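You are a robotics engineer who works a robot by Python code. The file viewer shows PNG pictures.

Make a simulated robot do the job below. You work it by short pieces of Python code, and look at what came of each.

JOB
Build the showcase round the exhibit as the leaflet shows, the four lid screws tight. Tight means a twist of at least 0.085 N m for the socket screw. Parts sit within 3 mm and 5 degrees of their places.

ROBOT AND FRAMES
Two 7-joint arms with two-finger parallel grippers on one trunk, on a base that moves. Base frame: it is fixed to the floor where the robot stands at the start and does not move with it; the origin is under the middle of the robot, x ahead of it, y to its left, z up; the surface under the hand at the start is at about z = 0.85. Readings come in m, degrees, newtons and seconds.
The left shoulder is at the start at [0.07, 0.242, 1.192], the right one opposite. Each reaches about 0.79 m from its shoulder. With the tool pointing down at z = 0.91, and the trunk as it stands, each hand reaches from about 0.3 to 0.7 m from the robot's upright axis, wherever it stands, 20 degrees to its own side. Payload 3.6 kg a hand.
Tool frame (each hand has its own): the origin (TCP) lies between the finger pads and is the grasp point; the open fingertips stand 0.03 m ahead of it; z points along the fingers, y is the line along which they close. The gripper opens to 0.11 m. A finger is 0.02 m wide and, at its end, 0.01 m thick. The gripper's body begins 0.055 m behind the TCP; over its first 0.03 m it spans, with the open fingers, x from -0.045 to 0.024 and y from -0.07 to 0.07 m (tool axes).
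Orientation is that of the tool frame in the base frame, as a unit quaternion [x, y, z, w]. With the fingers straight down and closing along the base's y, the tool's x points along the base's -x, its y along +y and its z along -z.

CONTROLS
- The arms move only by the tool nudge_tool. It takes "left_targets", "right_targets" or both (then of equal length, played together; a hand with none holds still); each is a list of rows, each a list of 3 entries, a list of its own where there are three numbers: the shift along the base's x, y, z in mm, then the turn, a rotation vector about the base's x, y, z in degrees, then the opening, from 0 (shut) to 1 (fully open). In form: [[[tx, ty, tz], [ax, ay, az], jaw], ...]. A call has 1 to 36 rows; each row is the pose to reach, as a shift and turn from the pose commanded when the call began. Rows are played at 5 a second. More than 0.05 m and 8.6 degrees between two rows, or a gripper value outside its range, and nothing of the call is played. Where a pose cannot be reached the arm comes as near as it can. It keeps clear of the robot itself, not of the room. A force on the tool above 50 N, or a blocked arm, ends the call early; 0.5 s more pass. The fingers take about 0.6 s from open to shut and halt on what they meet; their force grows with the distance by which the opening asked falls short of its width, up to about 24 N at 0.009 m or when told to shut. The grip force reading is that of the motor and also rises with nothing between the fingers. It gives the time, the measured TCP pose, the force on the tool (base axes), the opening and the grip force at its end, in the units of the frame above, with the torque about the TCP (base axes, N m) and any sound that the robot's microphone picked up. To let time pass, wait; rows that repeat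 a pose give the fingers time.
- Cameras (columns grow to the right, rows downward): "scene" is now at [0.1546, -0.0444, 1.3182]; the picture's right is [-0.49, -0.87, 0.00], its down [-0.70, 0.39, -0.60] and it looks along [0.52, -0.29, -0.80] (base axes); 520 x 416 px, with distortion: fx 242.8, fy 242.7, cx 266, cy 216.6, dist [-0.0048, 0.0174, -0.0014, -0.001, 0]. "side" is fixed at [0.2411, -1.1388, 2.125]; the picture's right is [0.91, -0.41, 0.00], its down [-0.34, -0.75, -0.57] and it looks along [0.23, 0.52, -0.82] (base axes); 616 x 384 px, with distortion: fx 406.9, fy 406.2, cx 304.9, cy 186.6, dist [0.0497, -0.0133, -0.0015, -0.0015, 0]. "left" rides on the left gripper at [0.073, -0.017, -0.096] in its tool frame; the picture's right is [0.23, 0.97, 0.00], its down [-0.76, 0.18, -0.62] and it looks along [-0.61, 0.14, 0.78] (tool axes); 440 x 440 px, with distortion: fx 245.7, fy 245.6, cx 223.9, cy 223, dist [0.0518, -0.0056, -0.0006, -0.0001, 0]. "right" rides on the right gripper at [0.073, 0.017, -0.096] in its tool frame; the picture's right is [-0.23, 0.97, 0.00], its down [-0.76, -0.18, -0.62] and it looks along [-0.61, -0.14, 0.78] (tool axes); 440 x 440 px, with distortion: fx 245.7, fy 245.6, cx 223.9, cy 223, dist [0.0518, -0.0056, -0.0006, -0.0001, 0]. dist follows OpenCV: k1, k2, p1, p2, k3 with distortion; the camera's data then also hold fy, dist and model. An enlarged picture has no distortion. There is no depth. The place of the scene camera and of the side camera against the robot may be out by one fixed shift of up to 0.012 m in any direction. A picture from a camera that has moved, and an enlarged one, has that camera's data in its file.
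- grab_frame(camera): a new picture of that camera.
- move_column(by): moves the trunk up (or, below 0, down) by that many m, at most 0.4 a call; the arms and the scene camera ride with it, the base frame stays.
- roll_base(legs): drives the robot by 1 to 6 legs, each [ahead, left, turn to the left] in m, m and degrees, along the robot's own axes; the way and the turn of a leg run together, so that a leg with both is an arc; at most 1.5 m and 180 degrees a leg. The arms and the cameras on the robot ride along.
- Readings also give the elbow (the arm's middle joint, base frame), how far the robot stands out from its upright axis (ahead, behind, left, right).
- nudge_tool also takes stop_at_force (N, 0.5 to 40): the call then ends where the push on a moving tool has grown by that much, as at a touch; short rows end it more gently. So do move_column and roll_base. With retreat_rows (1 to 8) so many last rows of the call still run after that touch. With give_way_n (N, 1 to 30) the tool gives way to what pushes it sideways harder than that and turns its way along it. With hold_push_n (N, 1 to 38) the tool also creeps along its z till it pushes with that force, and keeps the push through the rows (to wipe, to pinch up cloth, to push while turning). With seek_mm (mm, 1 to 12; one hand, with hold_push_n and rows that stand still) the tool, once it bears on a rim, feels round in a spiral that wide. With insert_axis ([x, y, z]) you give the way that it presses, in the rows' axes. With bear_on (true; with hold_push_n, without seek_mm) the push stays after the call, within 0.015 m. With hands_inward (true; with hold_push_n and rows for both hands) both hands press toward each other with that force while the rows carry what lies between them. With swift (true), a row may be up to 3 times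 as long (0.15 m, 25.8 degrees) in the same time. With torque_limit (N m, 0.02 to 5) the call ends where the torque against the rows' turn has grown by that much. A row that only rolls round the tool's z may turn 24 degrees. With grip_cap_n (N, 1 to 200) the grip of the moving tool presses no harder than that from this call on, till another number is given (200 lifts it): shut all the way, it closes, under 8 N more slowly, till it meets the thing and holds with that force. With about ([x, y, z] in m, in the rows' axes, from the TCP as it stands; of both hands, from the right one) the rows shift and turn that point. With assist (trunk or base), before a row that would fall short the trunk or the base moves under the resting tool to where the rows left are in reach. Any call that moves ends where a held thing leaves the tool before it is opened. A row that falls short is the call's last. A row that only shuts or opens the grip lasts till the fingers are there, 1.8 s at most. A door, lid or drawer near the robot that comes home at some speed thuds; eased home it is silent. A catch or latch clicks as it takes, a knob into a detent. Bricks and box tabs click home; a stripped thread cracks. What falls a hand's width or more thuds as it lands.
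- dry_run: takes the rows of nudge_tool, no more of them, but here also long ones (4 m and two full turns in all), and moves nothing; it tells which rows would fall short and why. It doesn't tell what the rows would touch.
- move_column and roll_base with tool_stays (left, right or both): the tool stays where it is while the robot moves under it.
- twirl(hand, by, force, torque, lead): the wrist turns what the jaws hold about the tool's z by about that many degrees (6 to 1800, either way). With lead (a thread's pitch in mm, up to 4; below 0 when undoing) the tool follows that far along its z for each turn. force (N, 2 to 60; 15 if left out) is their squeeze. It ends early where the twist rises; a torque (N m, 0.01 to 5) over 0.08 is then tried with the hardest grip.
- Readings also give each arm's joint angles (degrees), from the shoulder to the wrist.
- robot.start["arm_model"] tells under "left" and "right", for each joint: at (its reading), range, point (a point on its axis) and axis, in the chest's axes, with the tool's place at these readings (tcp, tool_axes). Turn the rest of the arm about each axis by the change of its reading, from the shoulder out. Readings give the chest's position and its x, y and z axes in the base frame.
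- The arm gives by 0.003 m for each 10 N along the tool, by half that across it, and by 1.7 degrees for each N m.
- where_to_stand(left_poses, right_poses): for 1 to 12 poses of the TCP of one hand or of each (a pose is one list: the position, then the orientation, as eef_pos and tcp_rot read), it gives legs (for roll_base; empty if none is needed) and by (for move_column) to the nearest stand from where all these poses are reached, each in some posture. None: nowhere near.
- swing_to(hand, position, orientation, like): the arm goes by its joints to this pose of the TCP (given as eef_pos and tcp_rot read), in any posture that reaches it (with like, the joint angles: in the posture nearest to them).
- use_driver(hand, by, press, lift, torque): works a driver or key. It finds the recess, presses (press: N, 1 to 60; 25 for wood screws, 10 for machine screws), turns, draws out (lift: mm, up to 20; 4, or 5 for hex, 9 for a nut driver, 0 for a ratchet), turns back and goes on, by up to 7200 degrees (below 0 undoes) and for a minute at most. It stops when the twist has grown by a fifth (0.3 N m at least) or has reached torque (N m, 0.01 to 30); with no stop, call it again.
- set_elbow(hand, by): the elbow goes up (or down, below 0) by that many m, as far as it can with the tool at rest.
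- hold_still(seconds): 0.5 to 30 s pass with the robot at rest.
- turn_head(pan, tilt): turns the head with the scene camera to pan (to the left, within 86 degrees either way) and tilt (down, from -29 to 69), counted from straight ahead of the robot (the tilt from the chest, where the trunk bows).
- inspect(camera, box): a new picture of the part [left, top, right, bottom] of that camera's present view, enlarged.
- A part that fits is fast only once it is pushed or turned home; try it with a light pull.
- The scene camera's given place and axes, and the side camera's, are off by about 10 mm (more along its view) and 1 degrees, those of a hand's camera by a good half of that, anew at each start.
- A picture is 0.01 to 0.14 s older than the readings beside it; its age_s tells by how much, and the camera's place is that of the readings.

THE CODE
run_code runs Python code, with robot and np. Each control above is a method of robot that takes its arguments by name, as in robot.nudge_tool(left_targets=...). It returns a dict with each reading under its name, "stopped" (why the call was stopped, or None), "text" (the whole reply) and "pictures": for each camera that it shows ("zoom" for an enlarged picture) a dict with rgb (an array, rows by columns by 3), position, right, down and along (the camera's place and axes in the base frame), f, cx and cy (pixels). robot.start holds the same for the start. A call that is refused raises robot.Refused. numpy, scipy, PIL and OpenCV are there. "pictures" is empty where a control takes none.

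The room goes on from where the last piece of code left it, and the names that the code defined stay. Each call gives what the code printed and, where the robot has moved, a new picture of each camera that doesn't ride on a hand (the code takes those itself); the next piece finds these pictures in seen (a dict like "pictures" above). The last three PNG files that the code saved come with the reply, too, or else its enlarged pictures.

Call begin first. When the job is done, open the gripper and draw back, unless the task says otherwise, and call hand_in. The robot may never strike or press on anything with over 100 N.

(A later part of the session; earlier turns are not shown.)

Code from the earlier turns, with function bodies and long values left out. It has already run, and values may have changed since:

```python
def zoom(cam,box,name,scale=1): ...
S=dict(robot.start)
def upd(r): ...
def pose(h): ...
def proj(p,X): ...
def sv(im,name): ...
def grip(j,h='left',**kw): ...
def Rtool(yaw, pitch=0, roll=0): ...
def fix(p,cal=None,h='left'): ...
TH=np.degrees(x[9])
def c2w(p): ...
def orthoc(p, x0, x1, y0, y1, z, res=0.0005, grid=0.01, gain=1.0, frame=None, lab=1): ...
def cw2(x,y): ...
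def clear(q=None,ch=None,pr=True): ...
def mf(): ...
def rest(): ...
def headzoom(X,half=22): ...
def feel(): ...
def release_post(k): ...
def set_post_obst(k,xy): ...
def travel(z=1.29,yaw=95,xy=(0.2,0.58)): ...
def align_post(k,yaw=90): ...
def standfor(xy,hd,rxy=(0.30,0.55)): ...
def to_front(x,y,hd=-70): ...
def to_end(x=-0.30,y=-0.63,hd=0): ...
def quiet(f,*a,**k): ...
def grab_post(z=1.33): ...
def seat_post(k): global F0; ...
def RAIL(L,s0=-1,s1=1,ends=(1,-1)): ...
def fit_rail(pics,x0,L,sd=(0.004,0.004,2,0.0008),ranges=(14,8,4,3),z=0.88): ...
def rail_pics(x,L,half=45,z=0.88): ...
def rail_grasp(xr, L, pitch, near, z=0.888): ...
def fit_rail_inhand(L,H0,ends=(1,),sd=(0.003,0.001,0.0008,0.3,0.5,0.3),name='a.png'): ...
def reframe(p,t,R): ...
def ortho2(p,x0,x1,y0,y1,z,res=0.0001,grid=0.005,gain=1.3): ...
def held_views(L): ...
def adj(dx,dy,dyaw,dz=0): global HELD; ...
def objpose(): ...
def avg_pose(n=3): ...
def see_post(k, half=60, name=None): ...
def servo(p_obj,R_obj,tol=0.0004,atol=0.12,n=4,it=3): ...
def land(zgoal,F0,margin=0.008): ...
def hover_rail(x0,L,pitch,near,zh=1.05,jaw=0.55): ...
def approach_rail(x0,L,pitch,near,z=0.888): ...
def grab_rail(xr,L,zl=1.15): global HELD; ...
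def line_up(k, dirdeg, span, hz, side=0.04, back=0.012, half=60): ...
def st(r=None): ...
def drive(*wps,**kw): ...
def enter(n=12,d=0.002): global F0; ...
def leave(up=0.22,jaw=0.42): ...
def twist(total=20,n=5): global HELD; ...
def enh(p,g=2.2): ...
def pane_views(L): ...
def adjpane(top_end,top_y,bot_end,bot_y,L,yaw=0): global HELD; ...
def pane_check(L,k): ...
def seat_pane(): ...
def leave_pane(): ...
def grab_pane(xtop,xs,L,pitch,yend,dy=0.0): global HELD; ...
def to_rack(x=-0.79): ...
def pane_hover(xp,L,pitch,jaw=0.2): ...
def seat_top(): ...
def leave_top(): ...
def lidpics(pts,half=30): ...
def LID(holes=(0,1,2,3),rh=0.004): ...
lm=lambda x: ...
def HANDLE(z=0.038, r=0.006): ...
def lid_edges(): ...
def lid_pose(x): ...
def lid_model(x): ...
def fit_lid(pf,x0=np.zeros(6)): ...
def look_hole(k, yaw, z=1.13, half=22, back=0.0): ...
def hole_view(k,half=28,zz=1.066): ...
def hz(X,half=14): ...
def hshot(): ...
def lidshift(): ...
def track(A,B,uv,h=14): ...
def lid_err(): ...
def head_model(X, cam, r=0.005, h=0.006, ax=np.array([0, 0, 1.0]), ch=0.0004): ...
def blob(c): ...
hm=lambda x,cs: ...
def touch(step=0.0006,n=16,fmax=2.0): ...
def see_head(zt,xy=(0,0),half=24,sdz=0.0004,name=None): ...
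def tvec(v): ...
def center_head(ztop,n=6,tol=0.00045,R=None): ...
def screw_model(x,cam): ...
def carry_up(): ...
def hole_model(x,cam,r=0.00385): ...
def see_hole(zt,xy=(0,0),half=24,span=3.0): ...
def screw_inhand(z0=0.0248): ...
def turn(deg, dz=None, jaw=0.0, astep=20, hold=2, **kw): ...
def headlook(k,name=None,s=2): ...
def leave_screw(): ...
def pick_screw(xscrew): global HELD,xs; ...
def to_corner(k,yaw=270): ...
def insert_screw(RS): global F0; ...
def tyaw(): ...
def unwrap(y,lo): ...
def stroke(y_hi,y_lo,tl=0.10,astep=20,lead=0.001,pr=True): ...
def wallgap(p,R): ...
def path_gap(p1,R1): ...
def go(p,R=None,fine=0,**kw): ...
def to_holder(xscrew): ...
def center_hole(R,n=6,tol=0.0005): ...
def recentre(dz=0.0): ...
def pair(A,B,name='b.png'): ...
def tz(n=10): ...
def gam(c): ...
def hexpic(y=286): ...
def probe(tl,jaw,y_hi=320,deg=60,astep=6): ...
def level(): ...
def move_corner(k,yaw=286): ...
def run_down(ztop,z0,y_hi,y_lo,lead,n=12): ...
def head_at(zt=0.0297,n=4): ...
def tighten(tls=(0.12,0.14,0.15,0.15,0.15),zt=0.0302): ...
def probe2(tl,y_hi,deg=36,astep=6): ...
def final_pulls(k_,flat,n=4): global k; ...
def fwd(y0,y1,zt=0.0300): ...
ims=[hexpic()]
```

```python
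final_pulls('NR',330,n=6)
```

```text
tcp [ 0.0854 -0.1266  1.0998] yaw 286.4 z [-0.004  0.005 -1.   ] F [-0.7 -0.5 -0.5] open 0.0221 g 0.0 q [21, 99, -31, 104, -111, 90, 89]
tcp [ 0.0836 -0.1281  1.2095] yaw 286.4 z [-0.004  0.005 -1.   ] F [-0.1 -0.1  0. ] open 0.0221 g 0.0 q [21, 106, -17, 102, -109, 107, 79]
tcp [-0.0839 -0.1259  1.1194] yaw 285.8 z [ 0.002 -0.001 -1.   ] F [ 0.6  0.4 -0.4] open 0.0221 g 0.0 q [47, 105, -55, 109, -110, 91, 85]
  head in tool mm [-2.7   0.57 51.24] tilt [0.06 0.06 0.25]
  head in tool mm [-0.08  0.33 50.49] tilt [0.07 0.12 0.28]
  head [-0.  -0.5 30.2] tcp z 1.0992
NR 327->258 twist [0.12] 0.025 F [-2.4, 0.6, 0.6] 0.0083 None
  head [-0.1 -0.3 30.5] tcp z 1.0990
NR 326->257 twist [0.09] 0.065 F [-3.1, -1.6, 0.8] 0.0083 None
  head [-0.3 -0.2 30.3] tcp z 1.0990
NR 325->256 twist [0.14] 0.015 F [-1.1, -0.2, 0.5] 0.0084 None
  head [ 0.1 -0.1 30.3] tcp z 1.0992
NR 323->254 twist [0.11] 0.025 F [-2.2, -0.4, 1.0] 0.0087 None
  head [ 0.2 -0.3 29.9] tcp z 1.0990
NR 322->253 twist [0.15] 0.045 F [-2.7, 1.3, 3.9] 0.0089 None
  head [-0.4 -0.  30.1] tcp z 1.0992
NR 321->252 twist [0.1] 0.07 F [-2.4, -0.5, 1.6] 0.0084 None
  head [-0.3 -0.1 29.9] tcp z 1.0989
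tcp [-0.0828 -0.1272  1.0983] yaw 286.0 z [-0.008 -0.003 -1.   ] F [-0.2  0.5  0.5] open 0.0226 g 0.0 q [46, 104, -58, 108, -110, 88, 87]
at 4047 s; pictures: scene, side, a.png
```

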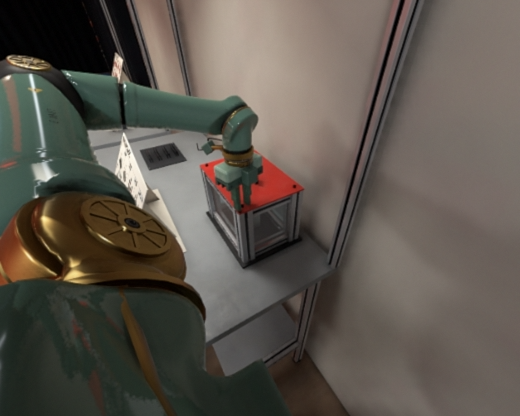

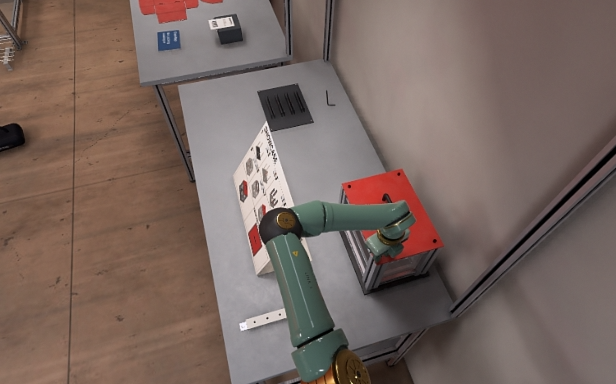

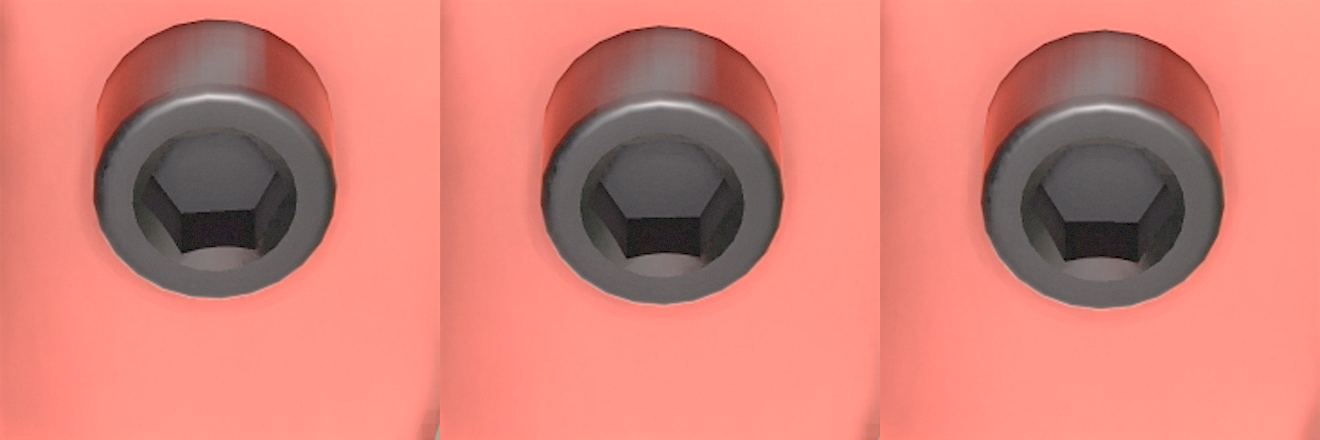

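```python
leave_screw()
st(go(c2w([-0.06,-0.10,1.24]),Rtool(TH+190,0))); st(go(c2w([-0.01,-0.09,1.30]),Rtool(TH+98,0),jaw=1.0,hold=3)); clear()
pf=rest(); sv(orthoc(fix(pf),-0.13,0.13,-0.17,0.17,1.065,res=0.0004,grid=0.05,gain=1.1),'a.png')
st(go(c2w([-0.12,-0.12,1.26]),Rtool(TH+98,0)))
drive(cw2(-0.72,-0.68)); st()
upd(robot.turn_head(pan=45,tilt=35))
p=robot.grab_frame(camera='scene')['pictures']['scene']; u=proj(p,c2w([0,0,0.97])); print(u)
zoom('scene',[int(u[0]-70),int(u[1]-56),int(u[0]+70),int(u[1]+56)],'b.png',2)
zoom('side',[325,160,470,300],'c.png',2)
```

```text
tcp [-0.0843 -0.1274  1.1001] yaw 286.1 z [-0.008 -0.002 -1.   ] F [-0.4 -0.8  0.1] open 0.0226 g 0.0 q [46, 104, -58, 108, -110, 88, 87]
tcp [-0.0849 -0.1259  1.2092] yaw 286.1 z [-0.006 -0.001 -1.   ] F [-1.  -0.6  0.8] open 0.0226 g 0.1 q [44, 108, -38, 106, -111, 110, 76]
tcp [-0.0607 -0.1013  1.2416] yaw 189.8 z [-0.001 -0.01  -1.   ] F [ 0.1 -0.6 -0.1] open 0.0226 g 0.1 q [24, 109, -20, 95, -108, 111, -27]
tcp [-0.0102 -0.0883  1.2984] yaw 98.3 z [ 0.002 -0.001 -1.   ] F [ 1.1 -0.3 -0.2] open 0.1099 g 0.1 q [-4, 120, 2, 78, -96, 110, -127]
   clearance ['upper:leaflet 0.343', 'fore:wall 0.131', 'wrist:wall 0.134']
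tcp [-0.1198 -0.1212  1.2612] yaw 97.7 z [ 0.001  0.001 -1.   ] F [-0.1  0.1  0. ] open 0.1099 g 0.0 q [40, 121, -36, 108, -99, 106, -117]
base [-0.7167 -0.6802 -0.3069] None []
tcp [-0.455  -0.1332  1.2613] yaw 98.0 z [ 0.    -0.003 -1.   ] F [-0.9  0.2 -1.1] open 0.1099 g 0.0 q [40, 121, -35, 107, -99, 107, -117]
[264.2789 198.789 ]
at 4062 s; pictures: scene, side, a.png, b.png, c.png
```

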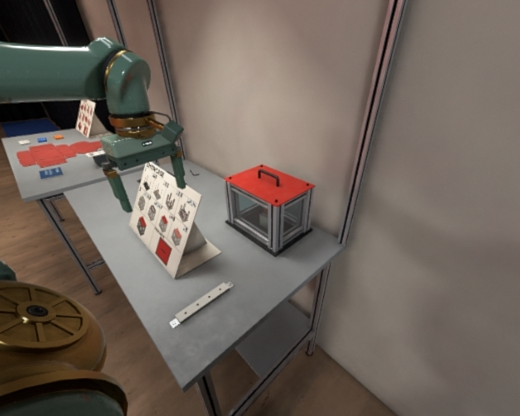

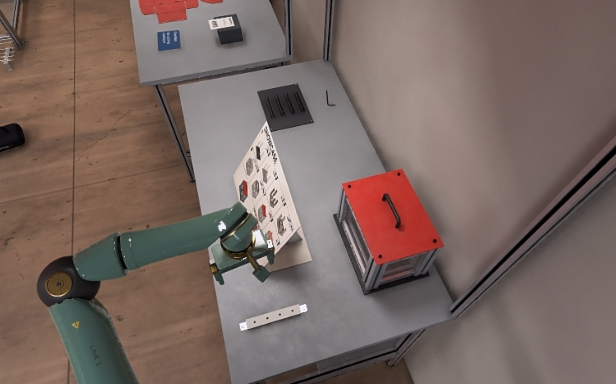

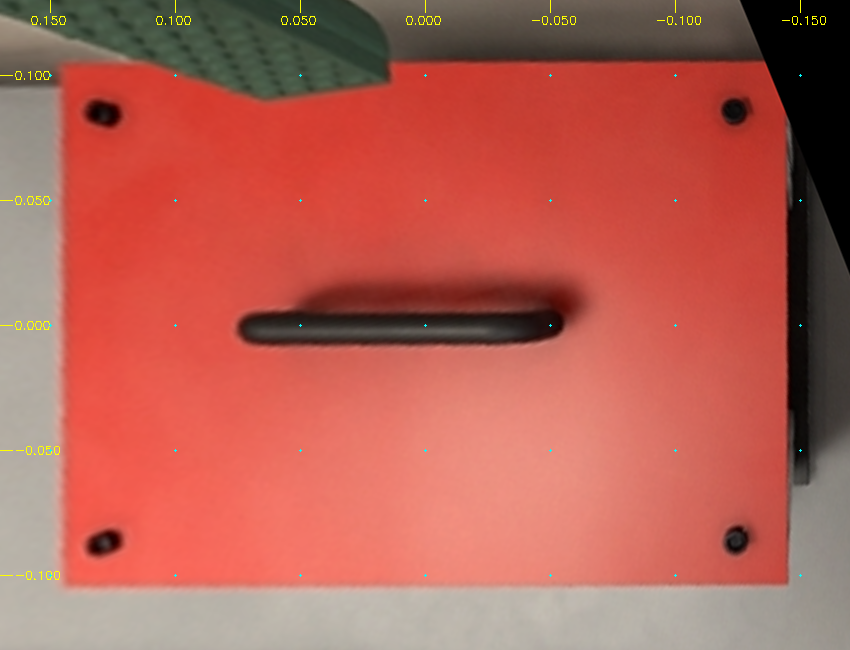

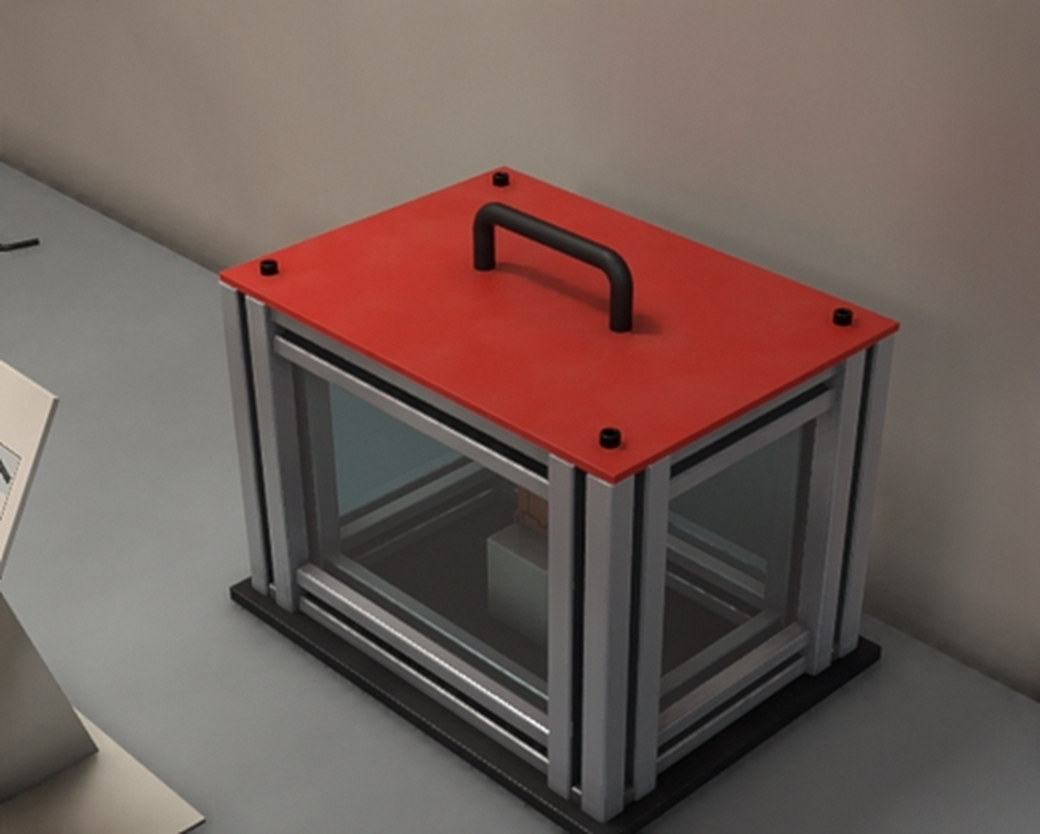

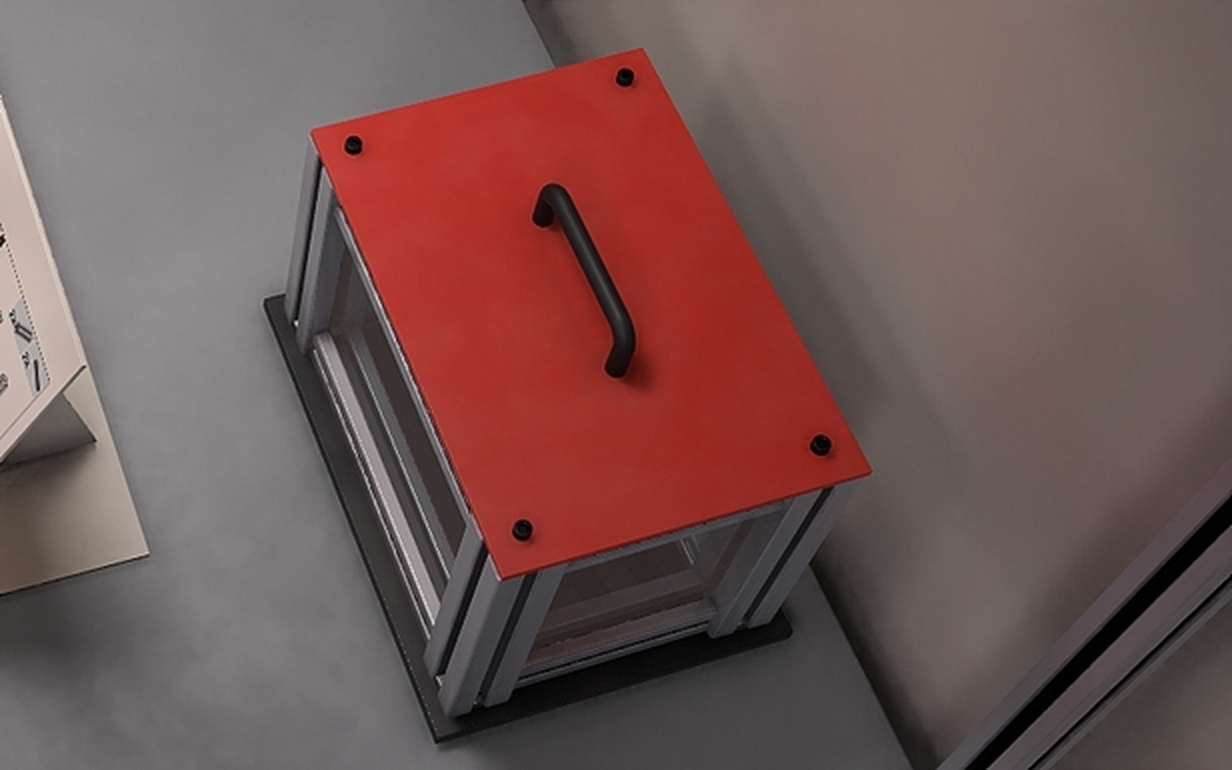

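```python
drive(cw2(-0.92,-0.68))
r=upd(robot.nudge_tool(right_targets=[[[0,0,0],[0,0,0],1.0]]*2)); print(r.get('stopped'),S['right_opening'],S['left_opening'],S['right_wrist_force']); st()
```

```text
base [-0.9202 -0.6826 -0.3069] None []
None 0.1101 0.1099 [0.3, 0.6, 0.2]
tcp [-0.6557 -0.1351  1.2606] yaw 97.8 z [-0.001 -0.004 -1.   ] F [0.3 0.8 1. ] open 0.1099 g 0.2 q [40, 121, -35, 108, -99, 107, -117]
at 4065 s; pictures: scene, side
```

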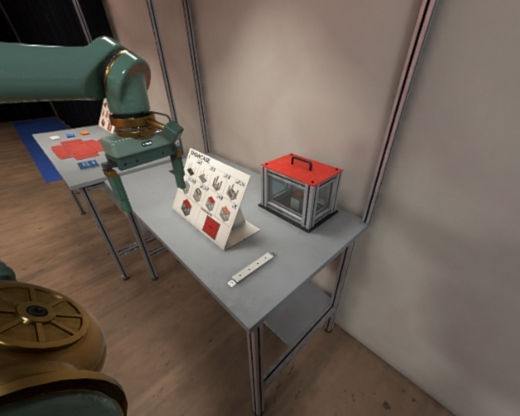

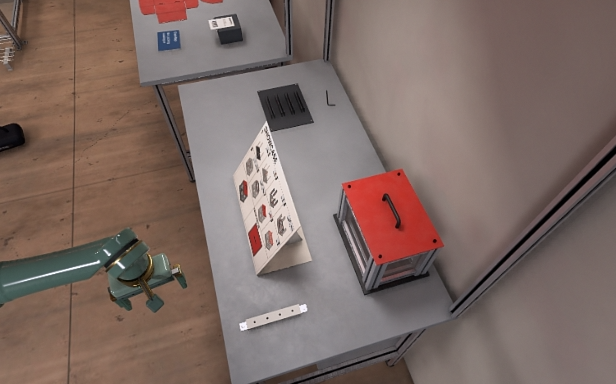

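Request:
hand_in()

```text
Handed in.
```

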